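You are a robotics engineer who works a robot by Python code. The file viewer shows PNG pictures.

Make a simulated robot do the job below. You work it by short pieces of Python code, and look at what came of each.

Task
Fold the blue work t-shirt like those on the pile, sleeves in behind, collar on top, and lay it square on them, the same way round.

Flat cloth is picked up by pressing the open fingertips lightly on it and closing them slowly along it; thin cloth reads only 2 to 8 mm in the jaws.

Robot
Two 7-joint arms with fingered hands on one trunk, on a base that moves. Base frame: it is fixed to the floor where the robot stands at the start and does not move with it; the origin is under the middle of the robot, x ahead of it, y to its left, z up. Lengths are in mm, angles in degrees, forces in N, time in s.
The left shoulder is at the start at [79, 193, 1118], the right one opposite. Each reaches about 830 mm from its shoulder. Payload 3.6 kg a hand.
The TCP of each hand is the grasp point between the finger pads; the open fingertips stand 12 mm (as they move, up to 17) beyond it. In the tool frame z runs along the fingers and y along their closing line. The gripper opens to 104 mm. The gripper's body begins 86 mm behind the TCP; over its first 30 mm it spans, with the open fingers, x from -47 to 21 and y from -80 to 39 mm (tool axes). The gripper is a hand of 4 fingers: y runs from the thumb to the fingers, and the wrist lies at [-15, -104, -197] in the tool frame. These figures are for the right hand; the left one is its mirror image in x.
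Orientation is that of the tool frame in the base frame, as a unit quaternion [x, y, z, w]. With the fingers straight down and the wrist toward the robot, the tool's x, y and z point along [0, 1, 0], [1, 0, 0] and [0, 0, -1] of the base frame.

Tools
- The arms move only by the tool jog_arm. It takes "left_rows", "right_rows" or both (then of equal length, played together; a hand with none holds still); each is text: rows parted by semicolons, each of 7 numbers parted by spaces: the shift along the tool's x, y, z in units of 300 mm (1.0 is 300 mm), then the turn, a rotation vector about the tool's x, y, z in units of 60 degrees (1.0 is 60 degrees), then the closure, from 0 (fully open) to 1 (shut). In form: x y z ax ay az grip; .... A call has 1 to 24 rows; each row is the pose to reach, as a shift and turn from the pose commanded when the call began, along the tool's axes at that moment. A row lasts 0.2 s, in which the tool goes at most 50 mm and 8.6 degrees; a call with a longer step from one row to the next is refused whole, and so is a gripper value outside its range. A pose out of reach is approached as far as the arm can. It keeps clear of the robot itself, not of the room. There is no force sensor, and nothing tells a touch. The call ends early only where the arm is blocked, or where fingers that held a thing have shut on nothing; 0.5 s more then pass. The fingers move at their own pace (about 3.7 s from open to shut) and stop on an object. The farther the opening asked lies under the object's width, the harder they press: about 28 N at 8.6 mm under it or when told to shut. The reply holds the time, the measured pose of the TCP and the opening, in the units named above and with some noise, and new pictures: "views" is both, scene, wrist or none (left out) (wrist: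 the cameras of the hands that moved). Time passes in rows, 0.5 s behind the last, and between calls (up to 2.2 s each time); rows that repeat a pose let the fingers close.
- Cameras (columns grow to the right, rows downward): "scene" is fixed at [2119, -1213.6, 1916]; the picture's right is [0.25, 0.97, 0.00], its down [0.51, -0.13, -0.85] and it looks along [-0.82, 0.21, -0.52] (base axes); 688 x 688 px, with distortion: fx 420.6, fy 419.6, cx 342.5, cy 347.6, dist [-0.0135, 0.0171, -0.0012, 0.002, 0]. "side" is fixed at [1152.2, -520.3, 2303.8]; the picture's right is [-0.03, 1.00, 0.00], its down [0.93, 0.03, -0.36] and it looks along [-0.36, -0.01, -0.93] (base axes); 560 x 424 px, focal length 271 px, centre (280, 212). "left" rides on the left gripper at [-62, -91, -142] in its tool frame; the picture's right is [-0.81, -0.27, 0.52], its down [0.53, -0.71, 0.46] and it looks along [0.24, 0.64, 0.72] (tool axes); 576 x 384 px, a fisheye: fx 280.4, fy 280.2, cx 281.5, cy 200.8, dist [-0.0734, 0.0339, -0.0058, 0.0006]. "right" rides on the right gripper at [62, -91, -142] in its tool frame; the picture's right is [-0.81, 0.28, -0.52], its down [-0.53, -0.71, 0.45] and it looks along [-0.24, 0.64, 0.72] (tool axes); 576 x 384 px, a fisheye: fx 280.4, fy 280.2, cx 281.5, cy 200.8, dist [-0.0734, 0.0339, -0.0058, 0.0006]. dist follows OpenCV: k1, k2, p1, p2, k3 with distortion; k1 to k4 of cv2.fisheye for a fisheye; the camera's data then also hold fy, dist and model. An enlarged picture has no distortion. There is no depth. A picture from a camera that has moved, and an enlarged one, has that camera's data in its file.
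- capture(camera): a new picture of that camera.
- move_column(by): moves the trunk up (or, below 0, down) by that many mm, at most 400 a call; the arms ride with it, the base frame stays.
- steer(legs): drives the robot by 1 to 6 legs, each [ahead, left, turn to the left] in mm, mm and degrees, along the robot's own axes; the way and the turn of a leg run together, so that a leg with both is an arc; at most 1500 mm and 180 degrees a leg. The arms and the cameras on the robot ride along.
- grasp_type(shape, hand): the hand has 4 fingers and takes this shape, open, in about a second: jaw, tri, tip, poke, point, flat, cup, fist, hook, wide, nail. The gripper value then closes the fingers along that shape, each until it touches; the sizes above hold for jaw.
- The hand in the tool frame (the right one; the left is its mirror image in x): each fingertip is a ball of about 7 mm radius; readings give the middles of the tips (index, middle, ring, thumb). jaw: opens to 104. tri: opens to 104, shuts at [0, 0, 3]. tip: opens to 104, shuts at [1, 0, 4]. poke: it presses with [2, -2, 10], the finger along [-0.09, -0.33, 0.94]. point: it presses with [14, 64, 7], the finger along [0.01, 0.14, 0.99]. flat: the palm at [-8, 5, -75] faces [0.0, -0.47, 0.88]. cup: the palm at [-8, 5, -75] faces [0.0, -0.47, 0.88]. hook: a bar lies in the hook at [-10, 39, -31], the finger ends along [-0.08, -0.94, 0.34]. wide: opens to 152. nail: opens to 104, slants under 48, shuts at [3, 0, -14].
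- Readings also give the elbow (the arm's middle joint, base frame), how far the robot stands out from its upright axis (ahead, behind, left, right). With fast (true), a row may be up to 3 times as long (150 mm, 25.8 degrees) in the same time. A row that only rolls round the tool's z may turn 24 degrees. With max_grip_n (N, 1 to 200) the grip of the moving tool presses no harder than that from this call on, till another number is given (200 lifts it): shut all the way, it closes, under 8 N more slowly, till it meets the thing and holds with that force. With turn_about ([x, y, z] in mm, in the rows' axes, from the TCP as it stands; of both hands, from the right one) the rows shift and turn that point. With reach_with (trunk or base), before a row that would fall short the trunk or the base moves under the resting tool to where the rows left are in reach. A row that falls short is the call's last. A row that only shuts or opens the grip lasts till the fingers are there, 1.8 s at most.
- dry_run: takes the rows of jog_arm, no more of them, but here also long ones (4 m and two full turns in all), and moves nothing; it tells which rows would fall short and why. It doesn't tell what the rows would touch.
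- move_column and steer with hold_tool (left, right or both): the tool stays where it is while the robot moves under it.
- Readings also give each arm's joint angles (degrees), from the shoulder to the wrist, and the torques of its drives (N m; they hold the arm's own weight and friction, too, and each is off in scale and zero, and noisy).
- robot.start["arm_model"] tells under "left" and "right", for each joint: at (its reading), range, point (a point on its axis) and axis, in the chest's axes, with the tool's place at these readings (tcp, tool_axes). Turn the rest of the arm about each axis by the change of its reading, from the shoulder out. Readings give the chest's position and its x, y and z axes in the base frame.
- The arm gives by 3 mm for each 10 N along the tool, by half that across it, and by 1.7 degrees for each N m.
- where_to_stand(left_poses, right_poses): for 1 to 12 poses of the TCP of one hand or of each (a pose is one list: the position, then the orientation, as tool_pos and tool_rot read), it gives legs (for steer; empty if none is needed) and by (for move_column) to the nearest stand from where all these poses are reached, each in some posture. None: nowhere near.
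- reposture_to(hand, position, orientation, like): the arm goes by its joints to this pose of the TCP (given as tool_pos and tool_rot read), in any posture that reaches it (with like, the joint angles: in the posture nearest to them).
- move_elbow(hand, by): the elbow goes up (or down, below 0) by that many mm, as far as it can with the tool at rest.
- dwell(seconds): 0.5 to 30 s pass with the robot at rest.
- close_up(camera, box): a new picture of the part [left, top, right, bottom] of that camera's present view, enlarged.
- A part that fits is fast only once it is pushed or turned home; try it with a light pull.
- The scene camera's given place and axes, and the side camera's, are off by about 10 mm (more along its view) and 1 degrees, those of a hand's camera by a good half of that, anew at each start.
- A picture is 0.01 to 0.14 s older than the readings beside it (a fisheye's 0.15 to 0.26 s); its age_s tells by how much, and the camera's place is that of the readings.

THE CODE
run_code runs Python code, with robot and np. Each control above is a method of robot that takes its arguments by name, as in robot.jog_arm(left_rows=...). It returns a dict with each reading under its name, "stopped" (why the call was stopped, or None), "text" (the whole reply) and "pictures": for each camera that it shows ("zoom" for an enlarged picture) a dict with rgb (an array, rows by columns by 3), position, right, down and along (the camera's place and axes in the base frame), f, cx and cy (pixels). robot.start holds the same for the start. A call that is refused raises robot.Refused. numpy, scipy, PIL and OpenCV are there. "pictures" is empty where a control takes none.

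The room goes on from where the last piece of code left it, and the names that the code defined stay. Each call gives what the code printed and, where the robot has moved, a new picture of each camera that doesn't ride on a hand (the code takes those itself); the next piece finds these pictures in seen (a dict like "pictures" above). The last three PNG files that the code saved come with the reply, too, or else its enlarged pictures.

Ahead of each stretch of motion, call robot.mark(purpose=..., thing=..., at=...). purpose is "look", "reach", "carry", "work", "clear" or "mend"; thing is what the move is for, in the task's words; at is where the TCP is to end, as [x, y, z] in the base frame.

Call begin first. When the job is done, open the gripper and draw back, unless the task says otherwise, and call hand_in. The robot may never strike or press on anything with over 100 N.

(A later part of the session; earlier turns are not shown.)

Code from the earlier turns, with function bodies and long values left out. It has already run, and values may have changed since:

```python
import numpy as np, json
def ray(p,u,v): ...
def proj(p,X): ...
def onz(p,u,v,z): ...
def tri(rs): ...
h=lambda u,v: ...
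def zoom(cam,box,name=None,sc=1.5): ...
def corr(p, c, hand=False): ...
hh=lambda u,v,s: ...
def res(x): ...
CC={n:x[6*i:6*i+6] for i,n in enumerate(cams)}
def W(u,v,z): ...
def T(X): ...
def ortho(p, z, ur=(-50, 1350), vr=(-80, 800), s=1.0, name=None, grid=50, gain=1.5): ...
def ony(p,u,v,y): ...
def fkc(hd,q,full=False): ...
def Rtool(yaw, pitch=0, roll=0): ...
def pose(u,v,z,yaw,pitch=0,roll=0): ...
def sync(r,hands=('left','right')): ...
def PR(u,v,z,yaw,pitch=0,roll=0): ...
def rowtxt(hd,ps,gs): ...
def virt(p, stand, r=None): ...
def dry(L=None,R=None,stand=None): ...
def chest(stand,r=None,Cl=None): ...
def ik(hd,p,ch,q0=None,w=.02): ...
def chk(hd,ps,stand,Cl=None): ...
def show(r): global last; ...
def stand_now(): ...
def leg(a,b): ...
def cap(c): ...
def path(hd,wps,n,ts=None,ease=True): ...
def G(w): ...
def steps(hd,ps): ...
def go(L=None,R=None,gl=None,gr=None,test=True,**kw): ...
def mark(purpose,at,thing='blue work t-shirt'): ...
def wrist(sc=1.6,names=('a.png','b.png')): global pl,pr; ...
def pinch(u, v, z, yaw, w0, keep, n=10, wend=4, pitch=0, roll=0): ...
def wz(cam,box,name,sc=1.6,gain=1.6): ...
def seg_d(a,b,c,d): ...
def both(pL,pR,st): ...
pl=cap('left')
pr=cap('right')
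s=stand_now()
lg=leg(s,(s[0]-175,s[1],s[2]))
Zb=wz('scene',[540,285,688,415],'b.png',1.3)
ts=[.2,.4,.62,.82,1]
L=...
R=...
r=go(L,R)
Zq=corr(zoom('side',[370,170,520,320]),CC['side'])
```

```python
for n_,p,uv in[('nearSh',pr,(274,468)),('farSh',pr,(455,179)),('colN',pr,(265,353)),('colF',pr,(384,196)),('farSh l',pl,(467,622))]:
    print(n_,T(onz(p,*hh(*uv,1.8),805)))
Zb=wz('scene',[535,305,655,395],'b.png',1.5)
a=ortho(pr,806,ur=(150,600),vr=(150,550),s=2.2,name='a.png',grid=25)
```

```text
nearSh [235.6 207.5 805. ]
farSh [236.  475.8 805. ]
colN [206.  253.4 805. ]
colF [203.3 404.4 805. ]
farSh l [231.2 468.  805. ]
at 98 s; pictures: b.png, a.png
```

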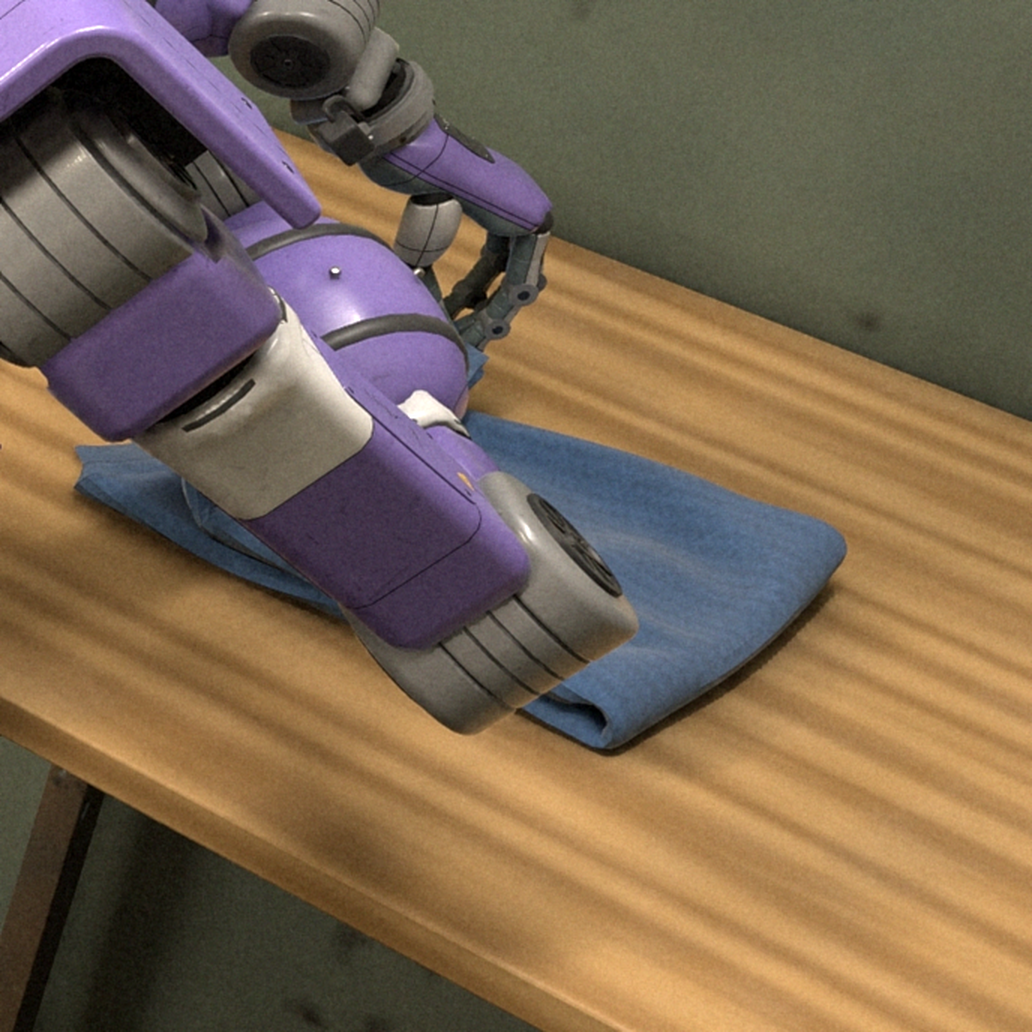

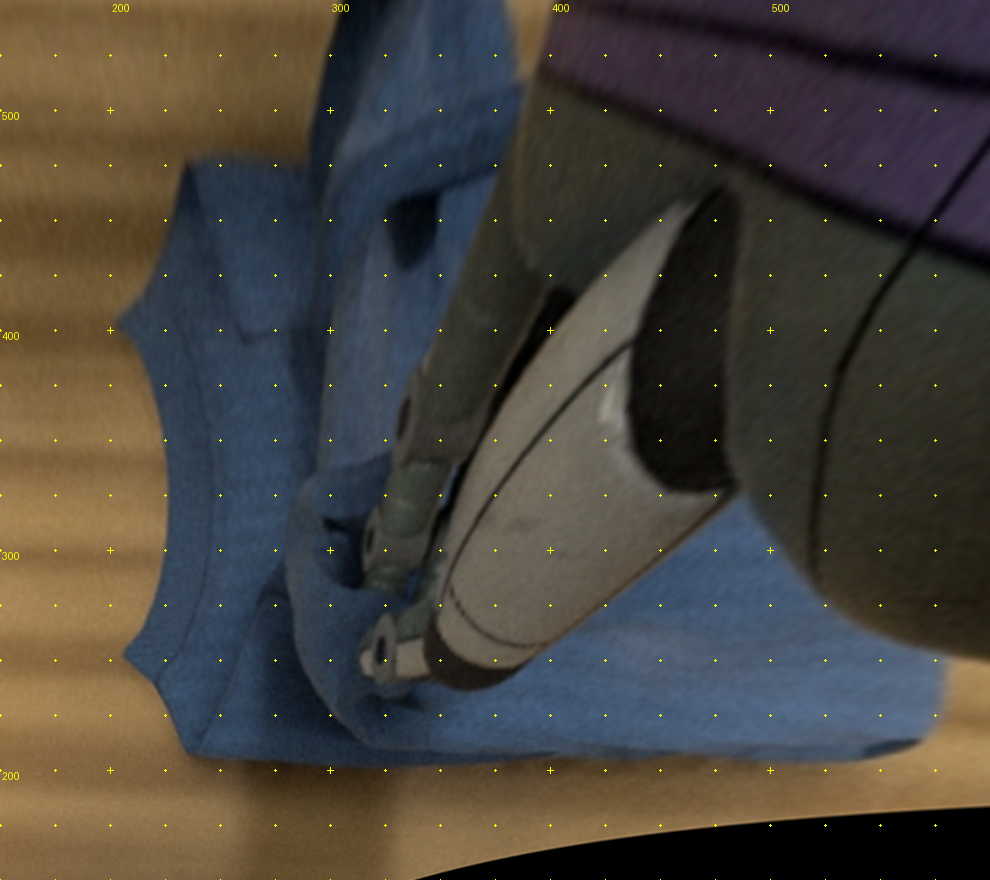

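```python
mark('mend',(362,446,855))
ts=[.2,.45,.72,1]
L=path('left',[PR(380,446,935,44,12),PR(478,447,982,36,20),PR(410,446,945,42,13),PR(362,446,858,44,6)],22,ts=ts)
R=path('right',[PR(368,226,945,80,14),PR(470,227,1005,66,22),PR(395,226,962,76,15),PR(340,226,858,82,6)],22,ts=ts)
r=go(L,R)
wrist(1.8)
Zq=corr(zoom('side',[370,170,520,320]),CC['side'])
ortho(Zq,815,ur=(0,800),vr=(150,650),s=1.6,name='c.png',grid=25)
```

```text
t 102.7 stopped None stand [ 239.5 -159.5] 46.6 chest [ 274.  -124.5 1197.5] pitch 26.4 [-421.0, 116.0] [570.0, 260.0, 530.0, 260.0]
  left [362.1 445.5 858. ] off [ 0.1 -0.5  0. ] 0.3deg w 7.5 q [ 39.  58. -19. 109.  40. -57.  28.] elb [   0.  244. 1025.]
     tips [[373.7, 449.8, 855.0], [362.2, 460.6, 855.3], [346.5, 469.0, 858.6], [360.0, 442.4, 857.9]] tq [8.02, 9.38, 7.22, 4.07, -0.17, 0.65, 0.06]
  right [340.7 225.7 857.6] off [ 0.7 -0.3 -0.4] 0.1deg w 2.5 q [ 77.   2. -88. 112.  13. -87.  66.] elb [578. -53. 990.]
     tips [[336.2, 236.2, 853.6], [351.9, 231.2, 854.6], [368.5, 224.9, 857.7], [336.4, 221.3, 855.0]] tq [14.5, -3.38, 4.6, 4.62, -0.77, 0.42, -0.13]
at 103 s; pictures: scene, side, a.png, b.png, c.png
```

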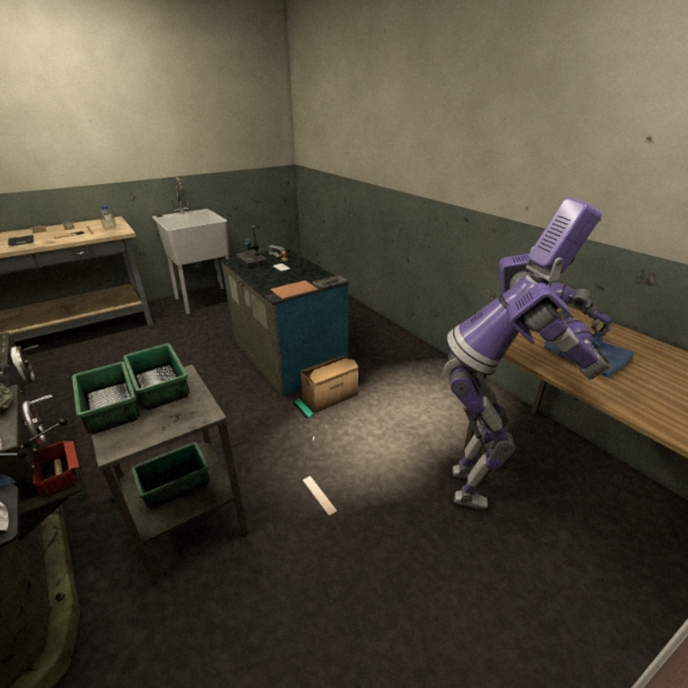

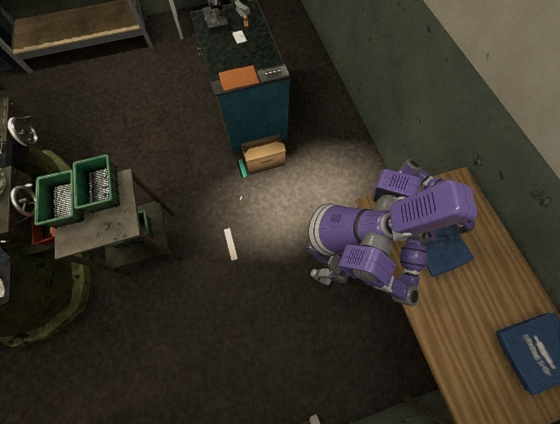

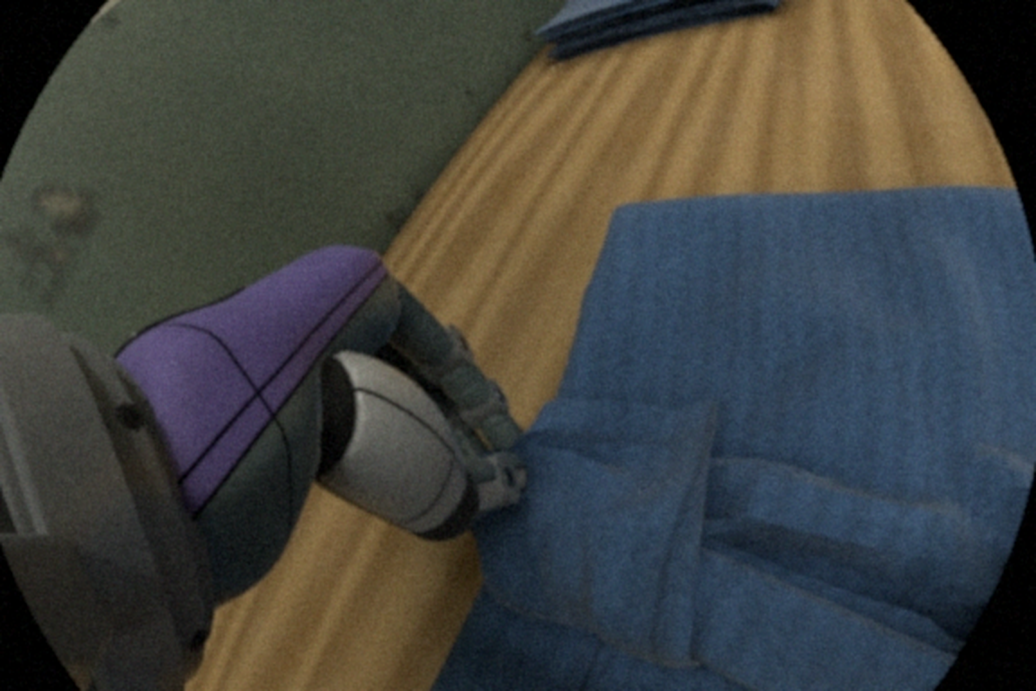

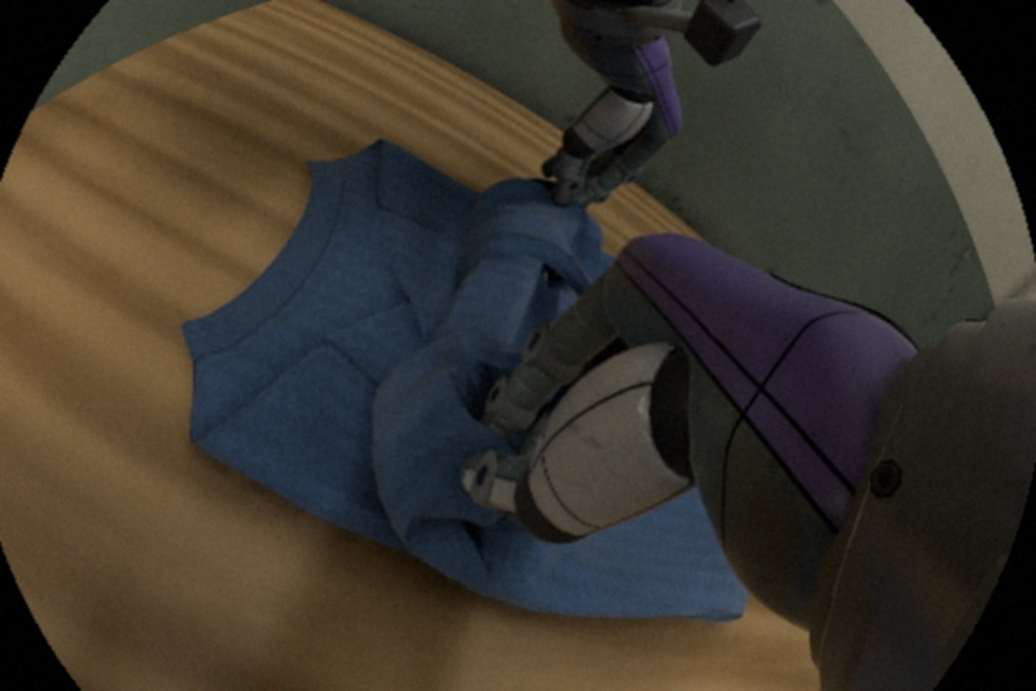

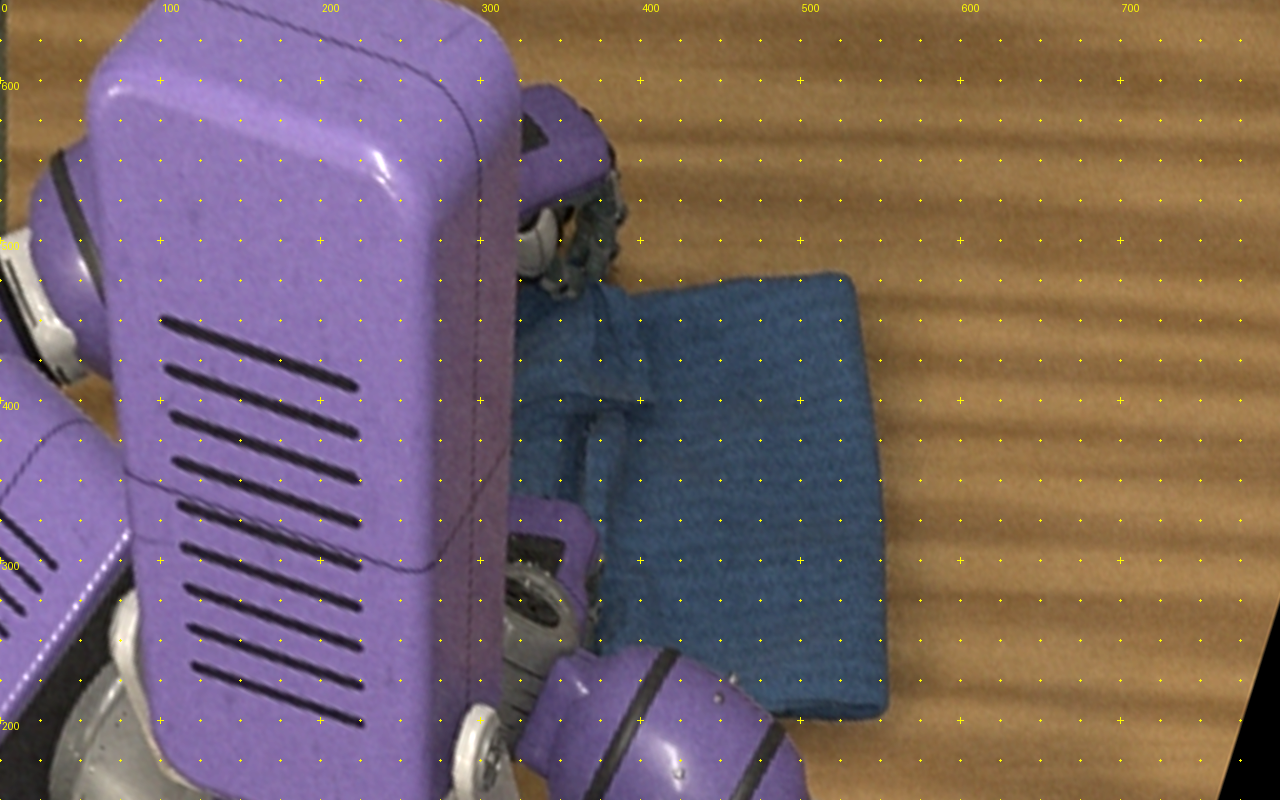

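```python
mark('mend',(630,450,1050))
ts=[.35,.7,1]
L=path('left',[PR(420,447,985,41,15),PR(535,450,1052,29,24),PR(645,452,1048,23,25)],15,ts=ts)
R=path('right',[PR(412,226,995,75,17),PR(538,230,1055,57,26),PR(648,232,1050,43,27)],15,ts=ts)
r=go(L,R)
Zq=corr(zoom('side',[370,170,520,320]),CC['side'])
ortho(Zq,806,ur=(200,800),vr=(150,650),s=1.6,name='c.png',grid=25)
Zb=wz('scene',[540,285,688,415],'b.png',1.3)
```

```text
t 106.2 stopped None stand [ 239.5 -159.5] 46.6 chest [ 274.  -124.5 1197.8] pitch 26.4 [-421.0, 116.0] [760.0, 260.0, 390.0, 360.0]
  left [ 645.1  452.  1048. ] off [0.1 0.  0. ] 0.2deg w 7.5 q [ 85.  26. -34.  79.  45. -57.   4.] elb [ 236.  291. 1060.]
     tips [[657.8, 451.9, 1048.8], [650.9, 466.2, 1048.8], [638.6, 479.3, 1050.2], [642.2, 449.9, 1046.7]] tq [15.95, 1.35, 5.57, 4.6, -0.1, 1.03, 0.01]
  right [ 648.3  231.6 1049.5] off [ 0.3 -0.4 -0.5] 0.2deg w 2.5 q [  90.   24.  -64.  119.    9. -100.   69.] elb [ 688. -117. 1069.]
     tips [[653.4, 244.0, 1050.4], [662.3, 229.2, 1049.1], [669.3, 213.4, 1050.7], [643.7, 230.8, 1045.1]] tq [20.33, -0.81, 5.0, 2.91, -1.2, 0.35, -0.05]
at 107 s; pictures: scene, side, c.png, b.png
```

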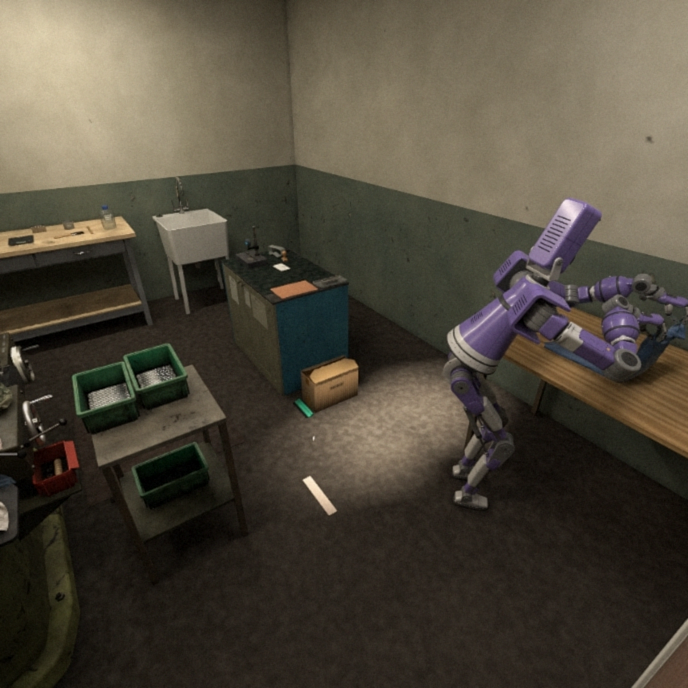

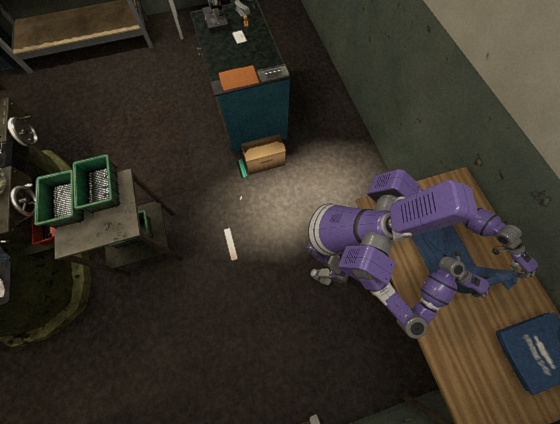

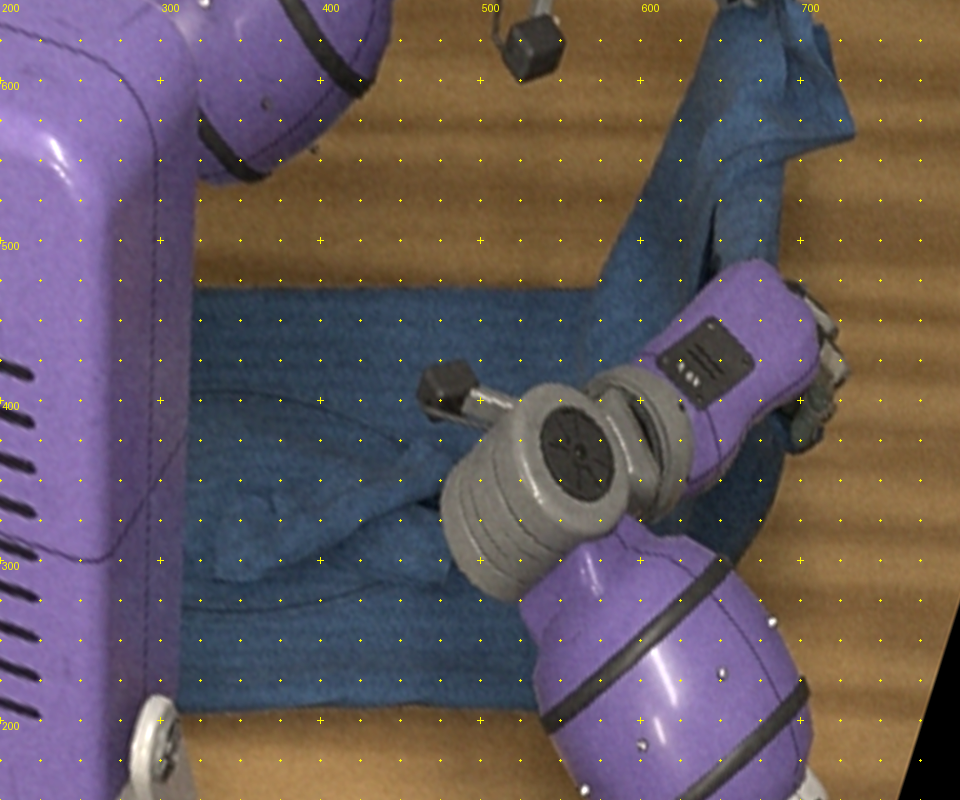

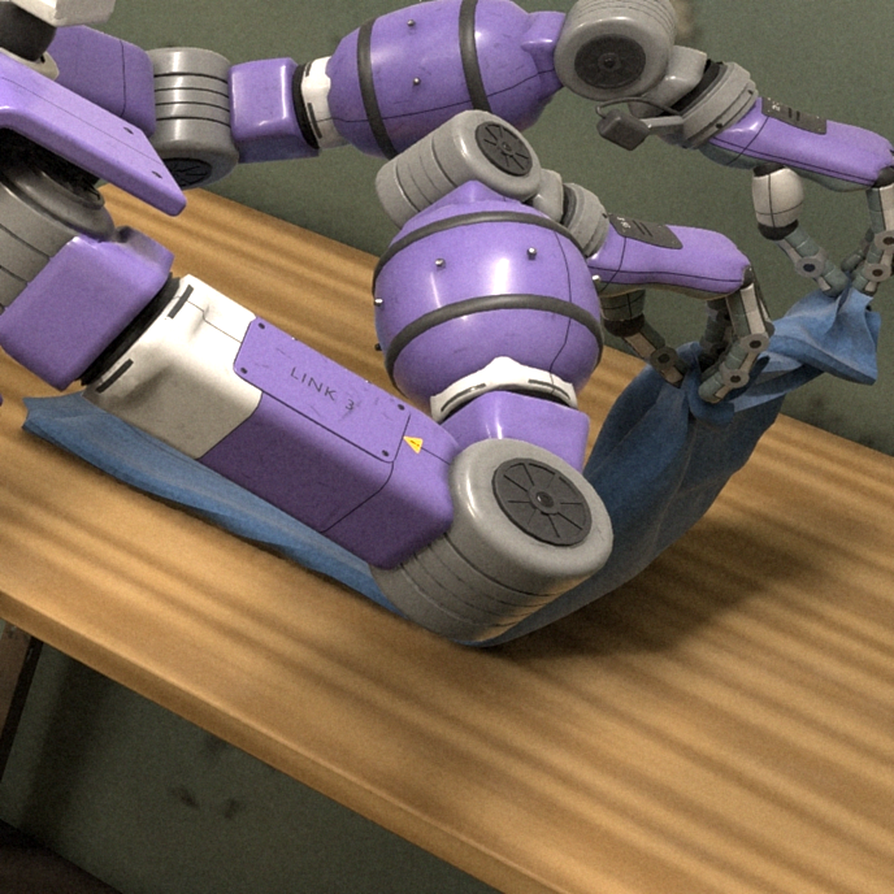

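```python
mark('work',(358,446,858))
ts=[.22,.47,.75,1]
L=path('left',[PR(565,451,1045,27,25),PR(478,448,1018,35,20),PR(400,447,950,42,12),PR(358,446,858,44,6)],20,ts=ts)
R=path('right',[PR(565,231,1056,53,27),PR(472,228,1032,66,22),PR(386,227,962,77,14),PR(338,226,858,82,6)],20,ts=ts)
r=go(L,R)
wrist(1.8)
Zq=corr(zoom('side',[370,170,520,320]),CC['side'])
ortho(Zq,815,ur=(0,800),vr=(150,650),s=1.6,name='c.png',grid=25)
```

```text
t 111.6 stopped None stand [ 239.4 -159.4] 46.6 chest [ 274.  -124.5 1197.4] pitch 26.4 [-421.0, 116.0] [570.0, 260.0, 530.0, 260.0]
  left [358.3 445.  858. ] off [ 0.3 -1.   0. ] 0.3deg w 7.5 q [ 38.  59. -18. 110.  41. -56.  28.] elb [  -4.  245. 1028.]
     tips [[369.9, 449.2, 855.0], [358.4, 460.1, 855.3], [342.7, 468.4, 858.6], [356.2, 441.8, 857.9]] tq [8.52, 8.95, 7.0, 3.46, -0.12, 0.67, -0.02]
  right [337.9 225.7 857. ] off [-0.1 -0.3 -1. ] 0.1deg w 2.5 q [ 77.   1. -89. 112.  13. -88.  66.] elb [575. -52. 990.]
     tips [[333.7, 236.3, 852.8], [350.5, 231.8, 854.2], [365.7, 224.9, 857.2], [334.7, 220.9, 854.3]] tq [13.86, -3.71, 4.41, 4.52, -0.78, 0.48, -0.06]
at 112 s; pictures: scene, side, a.png, b.png, c.png
```

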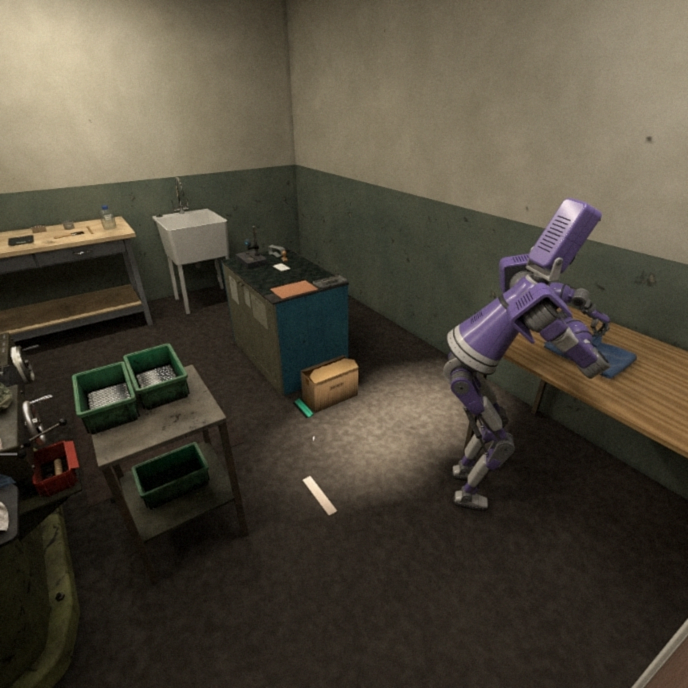

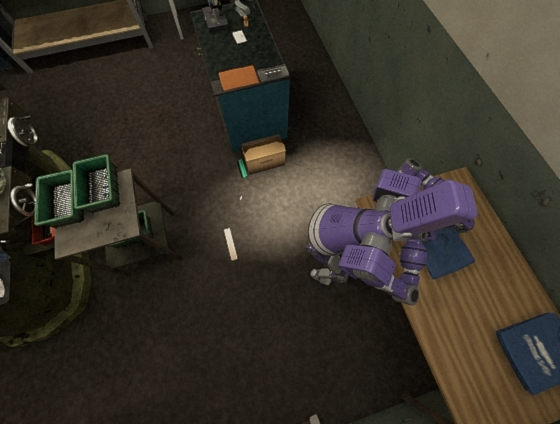

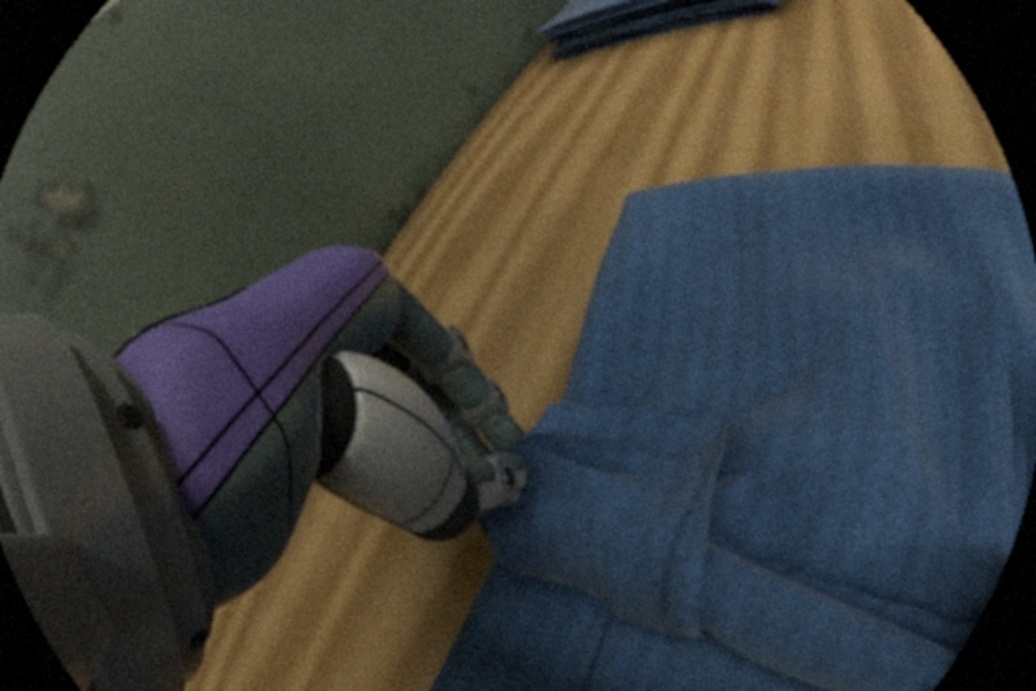

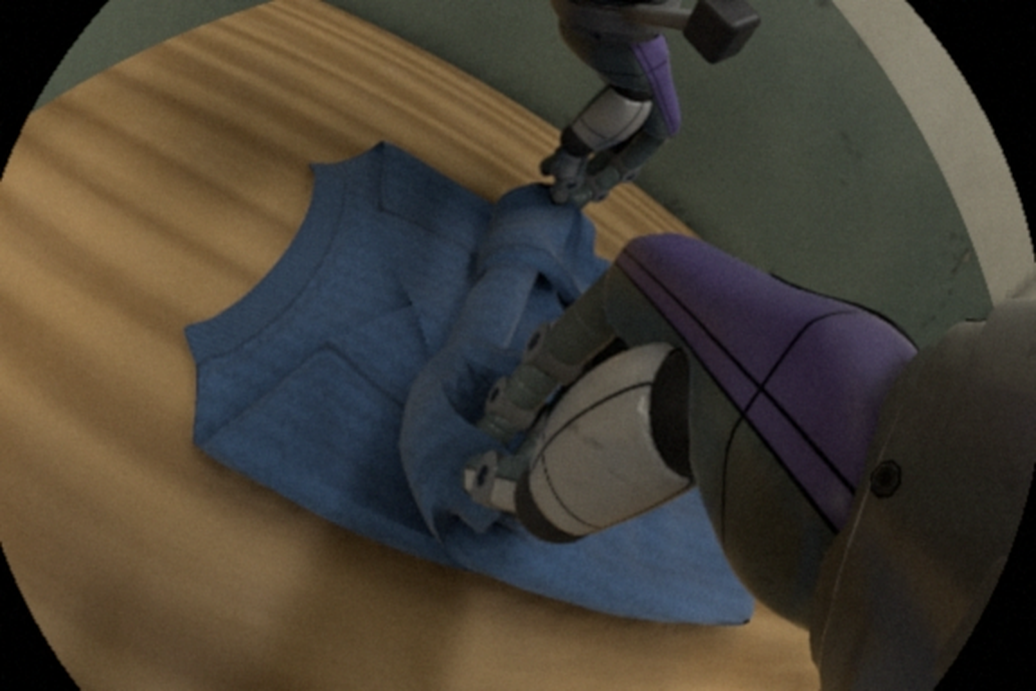

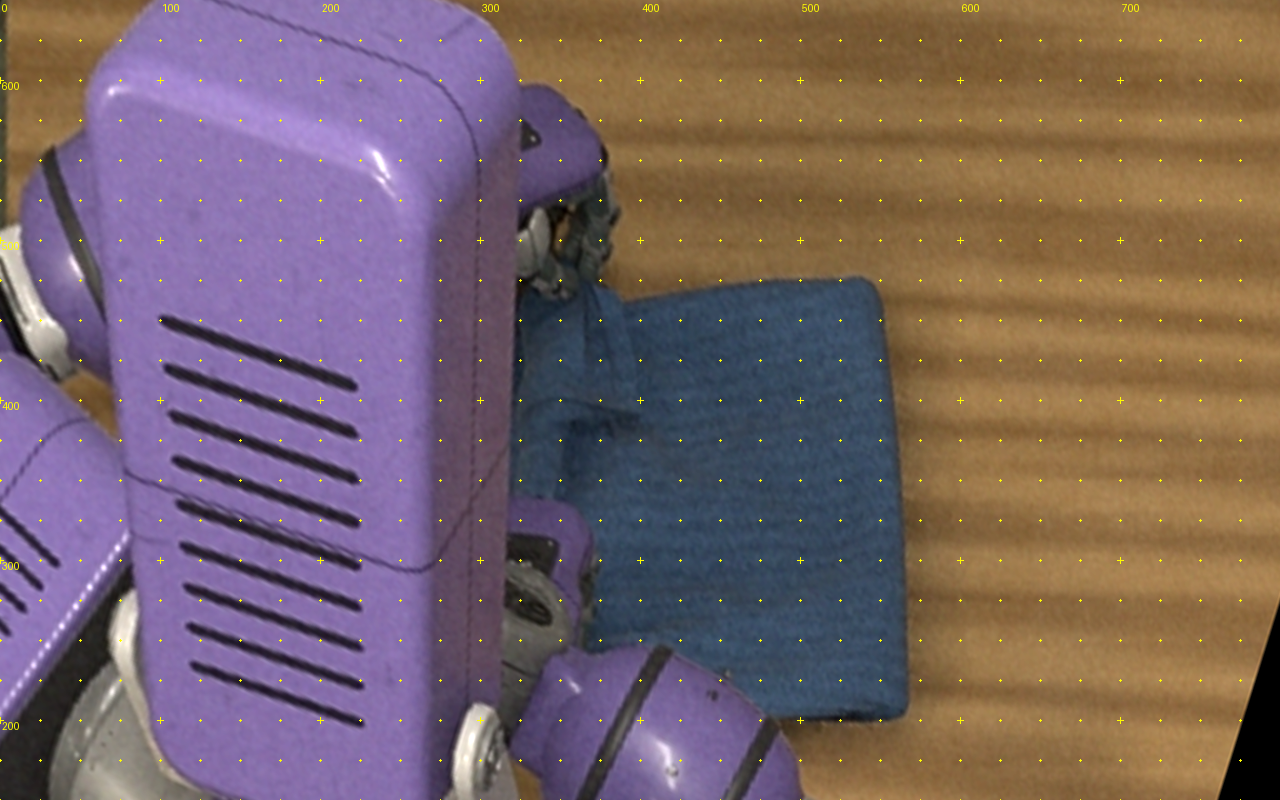

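```python
mark('clear',(300,446,915))
n=14
L=path('left',[PR(345,446,856,44,6),PR(296,443,858,44,6),PR(300,443,915,42,8)],n,ts=[.2,.68,1],ease=False)
R=path('right',[PR(328,226,855,80,6),PR(285,224,857,80,6),PR(300,224,915,80,8)],n,ts=[.2,.68,1],ease=False)
gs=[G(min(56,14+5*i)) for i in range(n)]
r=go(L,R,gs,gs)
wrist(1.8)
Zb=wz('scene',[535,305,655,395],'c.png',1.5)
```

```text
t 114.9 stopped None stand [ 239.5 -159.5] 46.6 chest [ 274.1 -124.5 1197.6] pitch 26.4 [-421.0, 116.0] [540.0, 260.0, 570.0, 260.0]
  left [300.6 441.8 914.3] off [ 0.6 -1.2 -0.7] 0.5deg w 54.8 q [ 14.  80.   0. 118.  53. -44.  34.] elb [ -66.  244. 1132.]
     tips [[331.0, 460.9, 914.7], [318.9, 473.5, 914.0], [308.4, 486.4, 918.7], [274.1, 418.6, 906.1]] tq [6.64, 10.93, 7.68, 1.69, -0.2, 0.67, 0.02]
  right [300.5 223.1 914.6] off [ 0.5 -0.9 -0.4] 0.3deg w 54.5 q [ 80.  -7. -87. 115.  14. -99.  70.] elb [ 545.  -16. 1008.]
     tips [[300.2, 258.3, 915.5], [317.2, 255.4, 914.8], [333.7, 253.2, 920.1], [295.9, 187.6, 907.2]] tq [14.28, -4.99, 4.56, 4.02, -0.77, 0.22, -0.12]
at 115 s; pictures: scene, side, a.png, b.png, c.png
```

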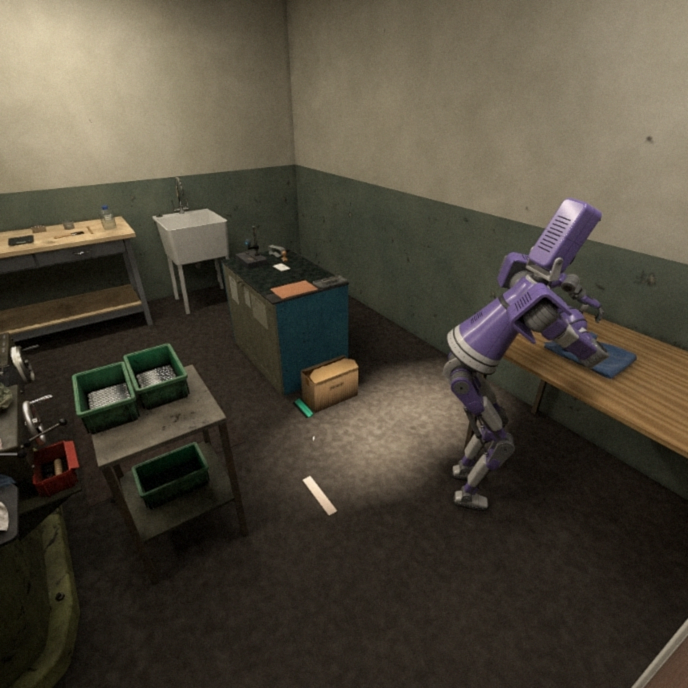

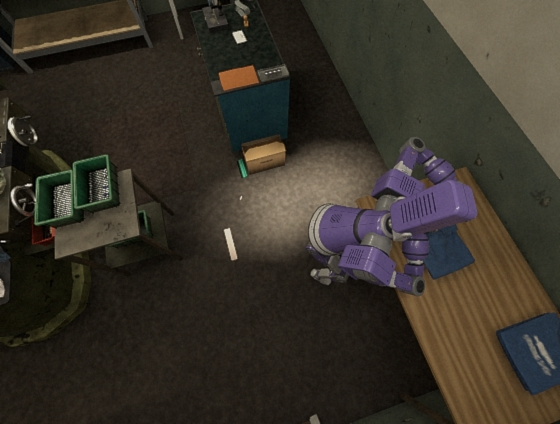

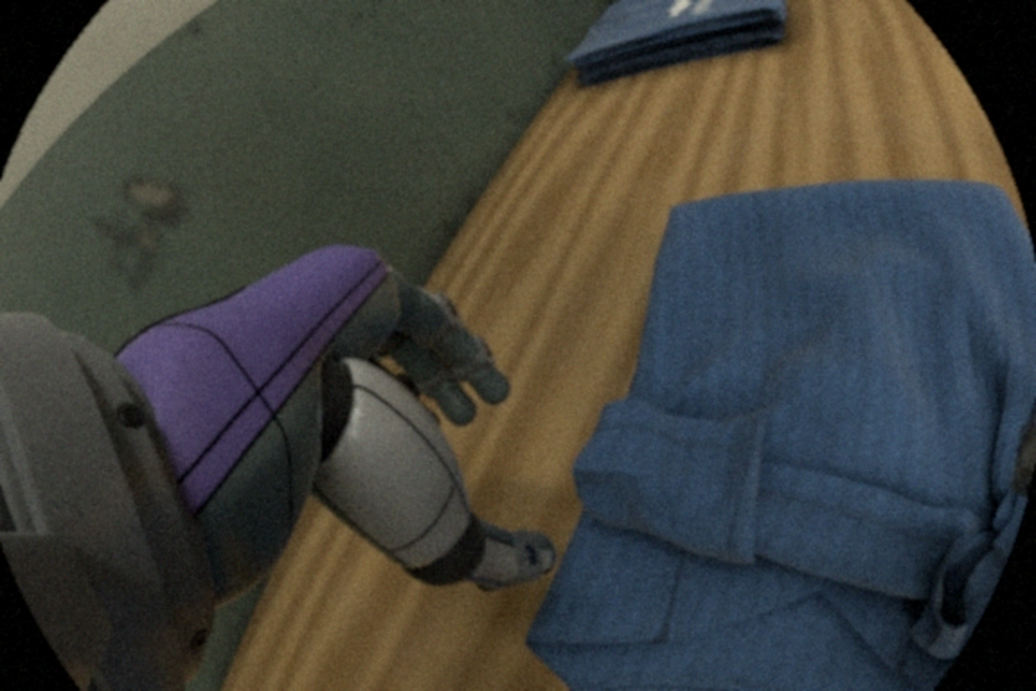

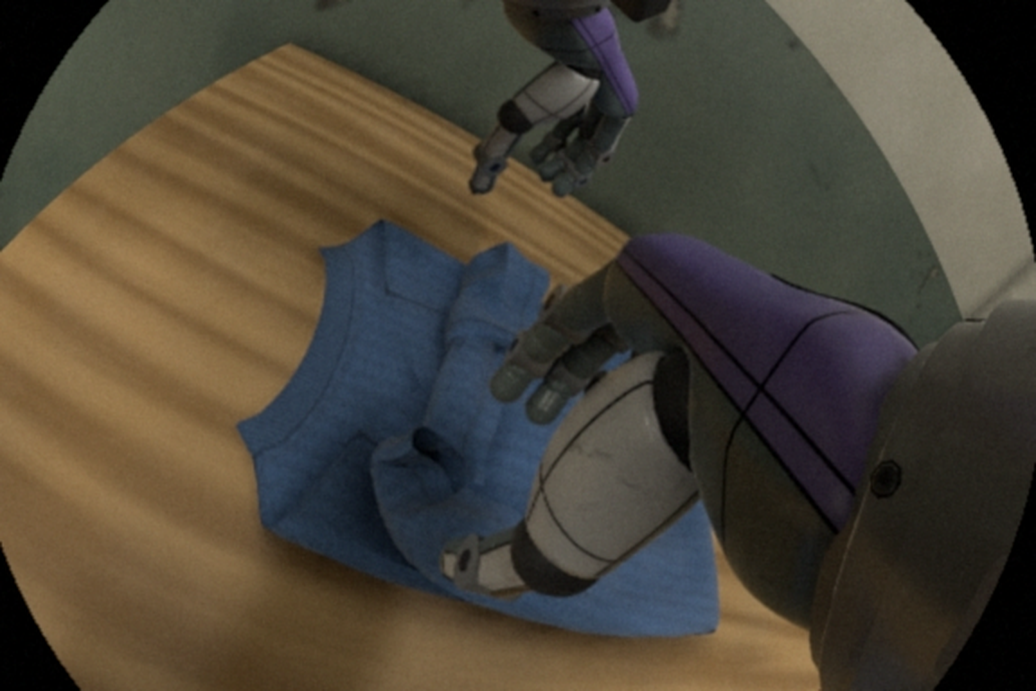

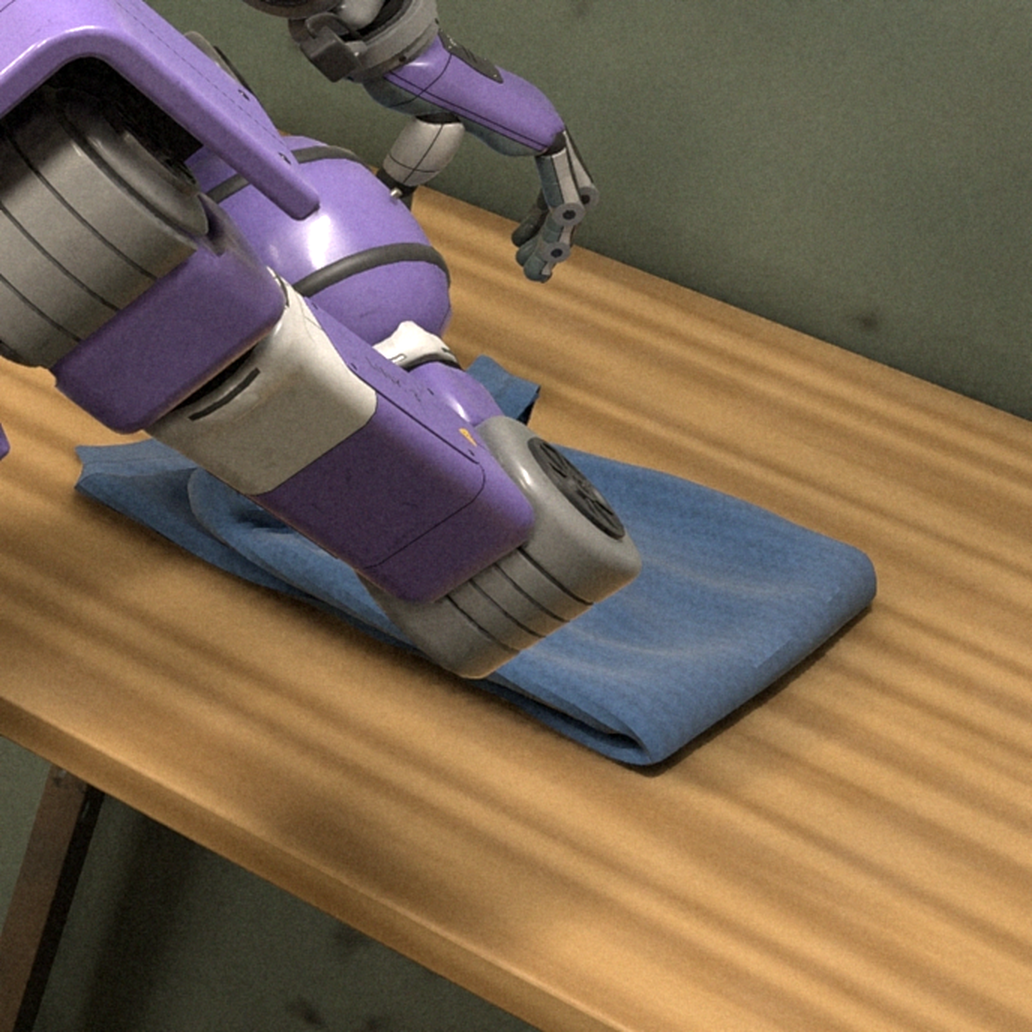

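```python
ZA=wz('left',[300,170,576,384],'a.png',1.8)
ZB=wz('right',[120,100,380,360],'b.png',1.8)
Zq=corr(zoom('side',[400,205,480,285]),CC['side'])
ortho(Zq,835,ur=(250,600),vr=(150,520),s=2.8,name='c.png',grid=25,gain=2)
```

```text
at 115 s; pictures: a.png, b.png, c.png
```

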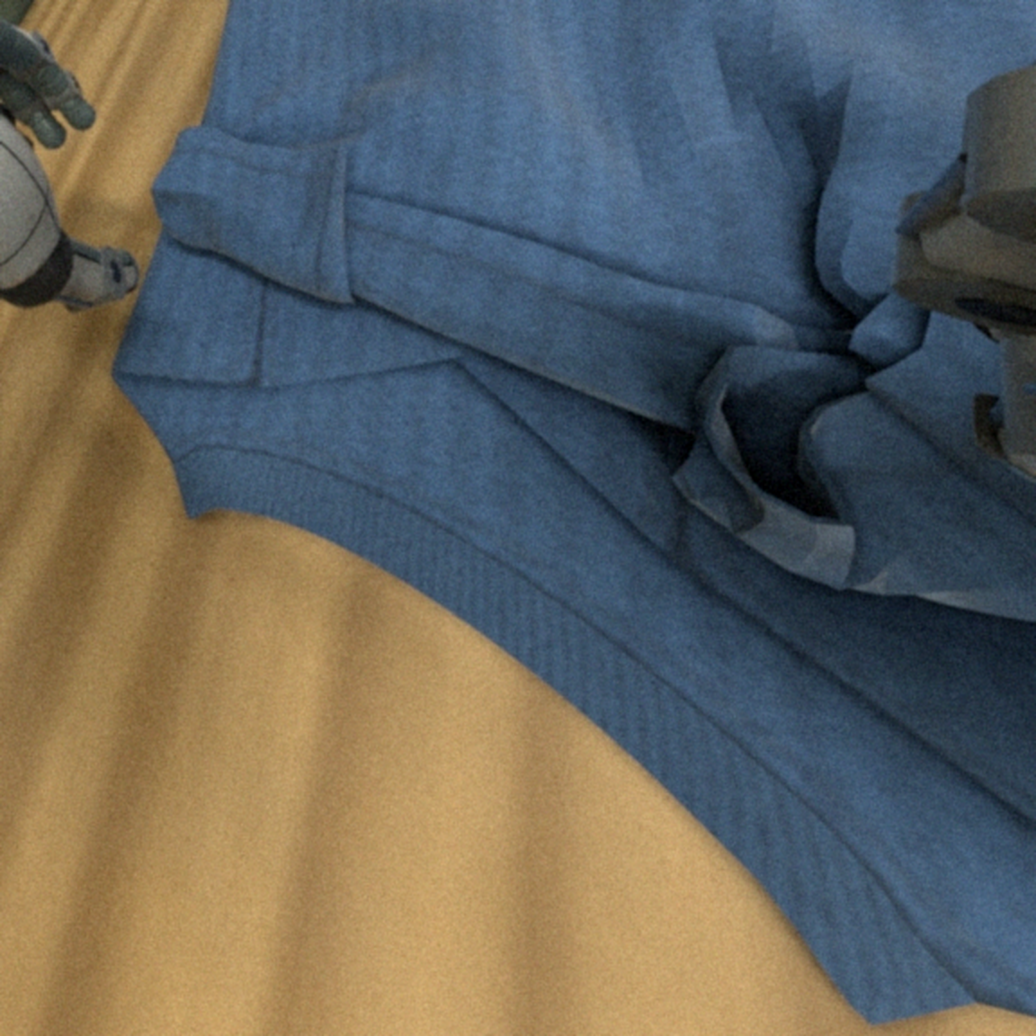

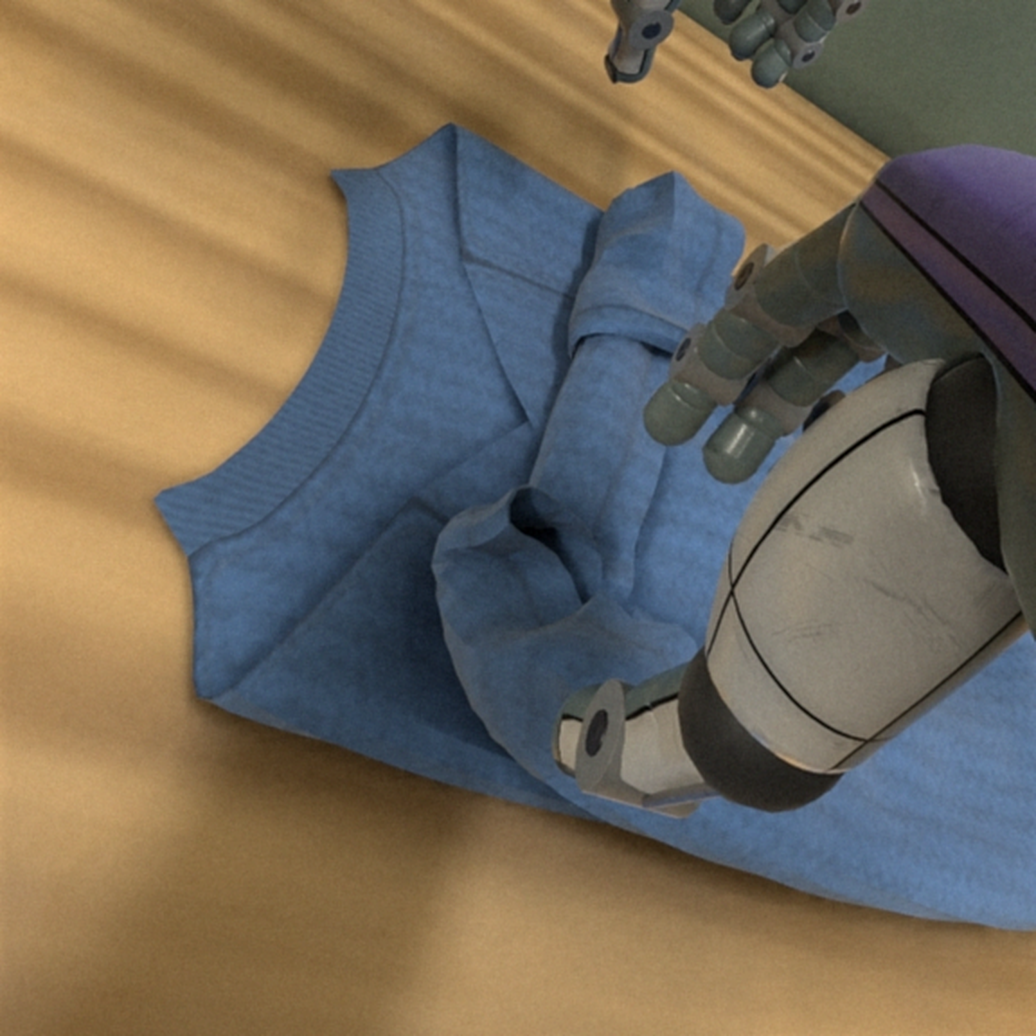

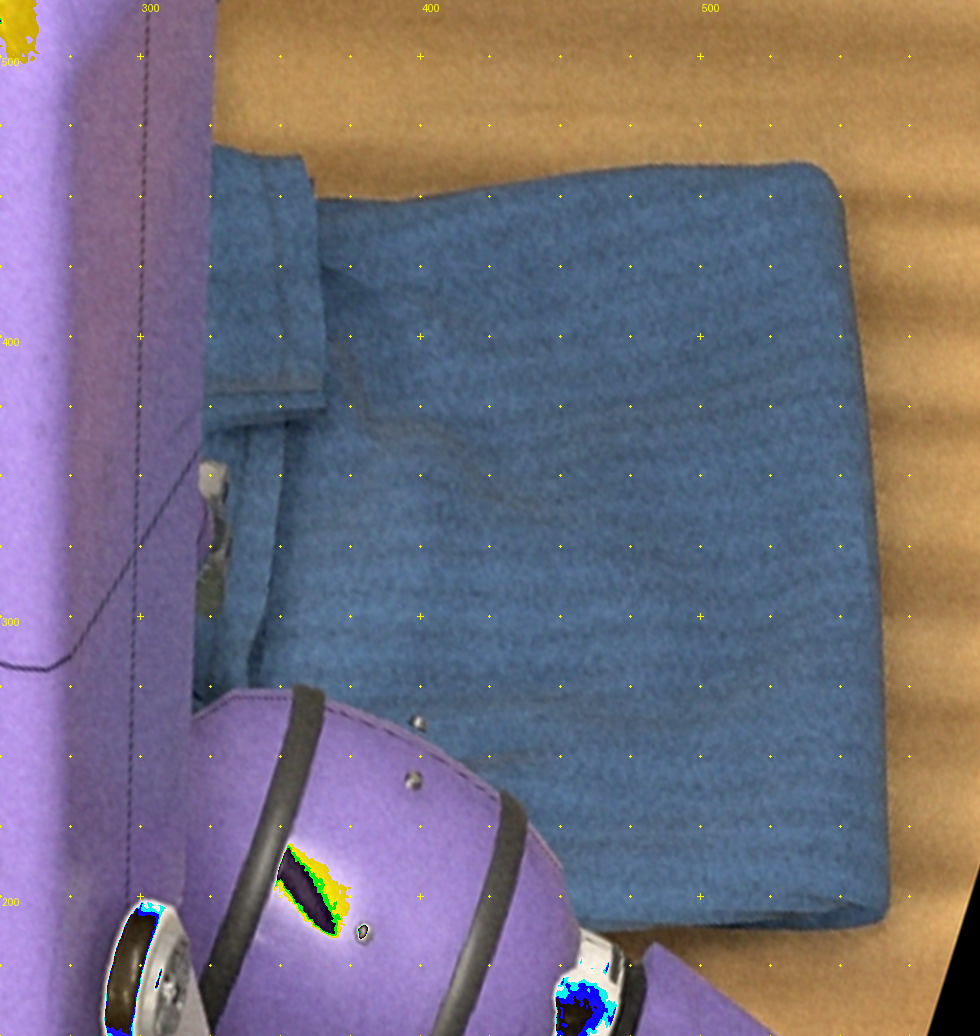

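```python
def sray(u,v,z):
    o=np.array(Zq['position']);d=W(u,v,z)-o;return o,d/np.linalg.norm(d)
A=lambda u,v:ray(ZA,*hh(u,v,1.8));B=lambda u,v:ray(ZB,*hh(u,v,1.8));C=lambda u,v:ray(Zb,*hh(u,v,1.5))
for n_,rs in[('far corner',[A(187,127),B(743,228),sray(357,464,835),C(540,387)]),('far peak',[A(155,188),B(675,172),C(484,357)]),('flap corner',[A(347,148),sray(366,375,835)]),
 ('flap roll',[A(352,302),B(570,355)]),('hem mid',[A(350,192),sray(352,368,835)]),('near top',[A(853,525),B(440,540)]),('near top2',[A(675,480),B(515,490)]),('near in',[A(865,385),B(595,597)]),('sleeve x',[A(460,358),B(528,422)])]:
    X,e=tri(rs);print(n_,T(X),e)
ortho(pl,830,ur=(200,480),vr=(180,500),s=2.5,name='a.png',grid=25);ortho(pr,830,ur=(200,480),vr=(180,500),s=2.5,name='b.png',grid=25)
```

```text
far corner [361.5 443.2 858. ] [2.4, 4.2, 3.6, 0.9]
far peak [324.5 448.2 858.8] [2.9, 2.4, 1.0]
flap corner [366.1 369.8 841.3] [0.8, 0.8]
flap roll [307.7 360.8 817.5] [3.2, 3.2]
hem mid [350.3 368.5 831.2] [2.2, 2.2]
near top [283.1 255.9 831.2] [5.3, 5.3]
near top2 [288.7 279.6 835.4] [5.9, 5.9]
near in [321.1 250.8 840.2] [2.7, 2.7]
sleeve x [299.9 325.2 812.3] [2.0, 2.0]
at 115 s; pictures: a.png, b.png
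```

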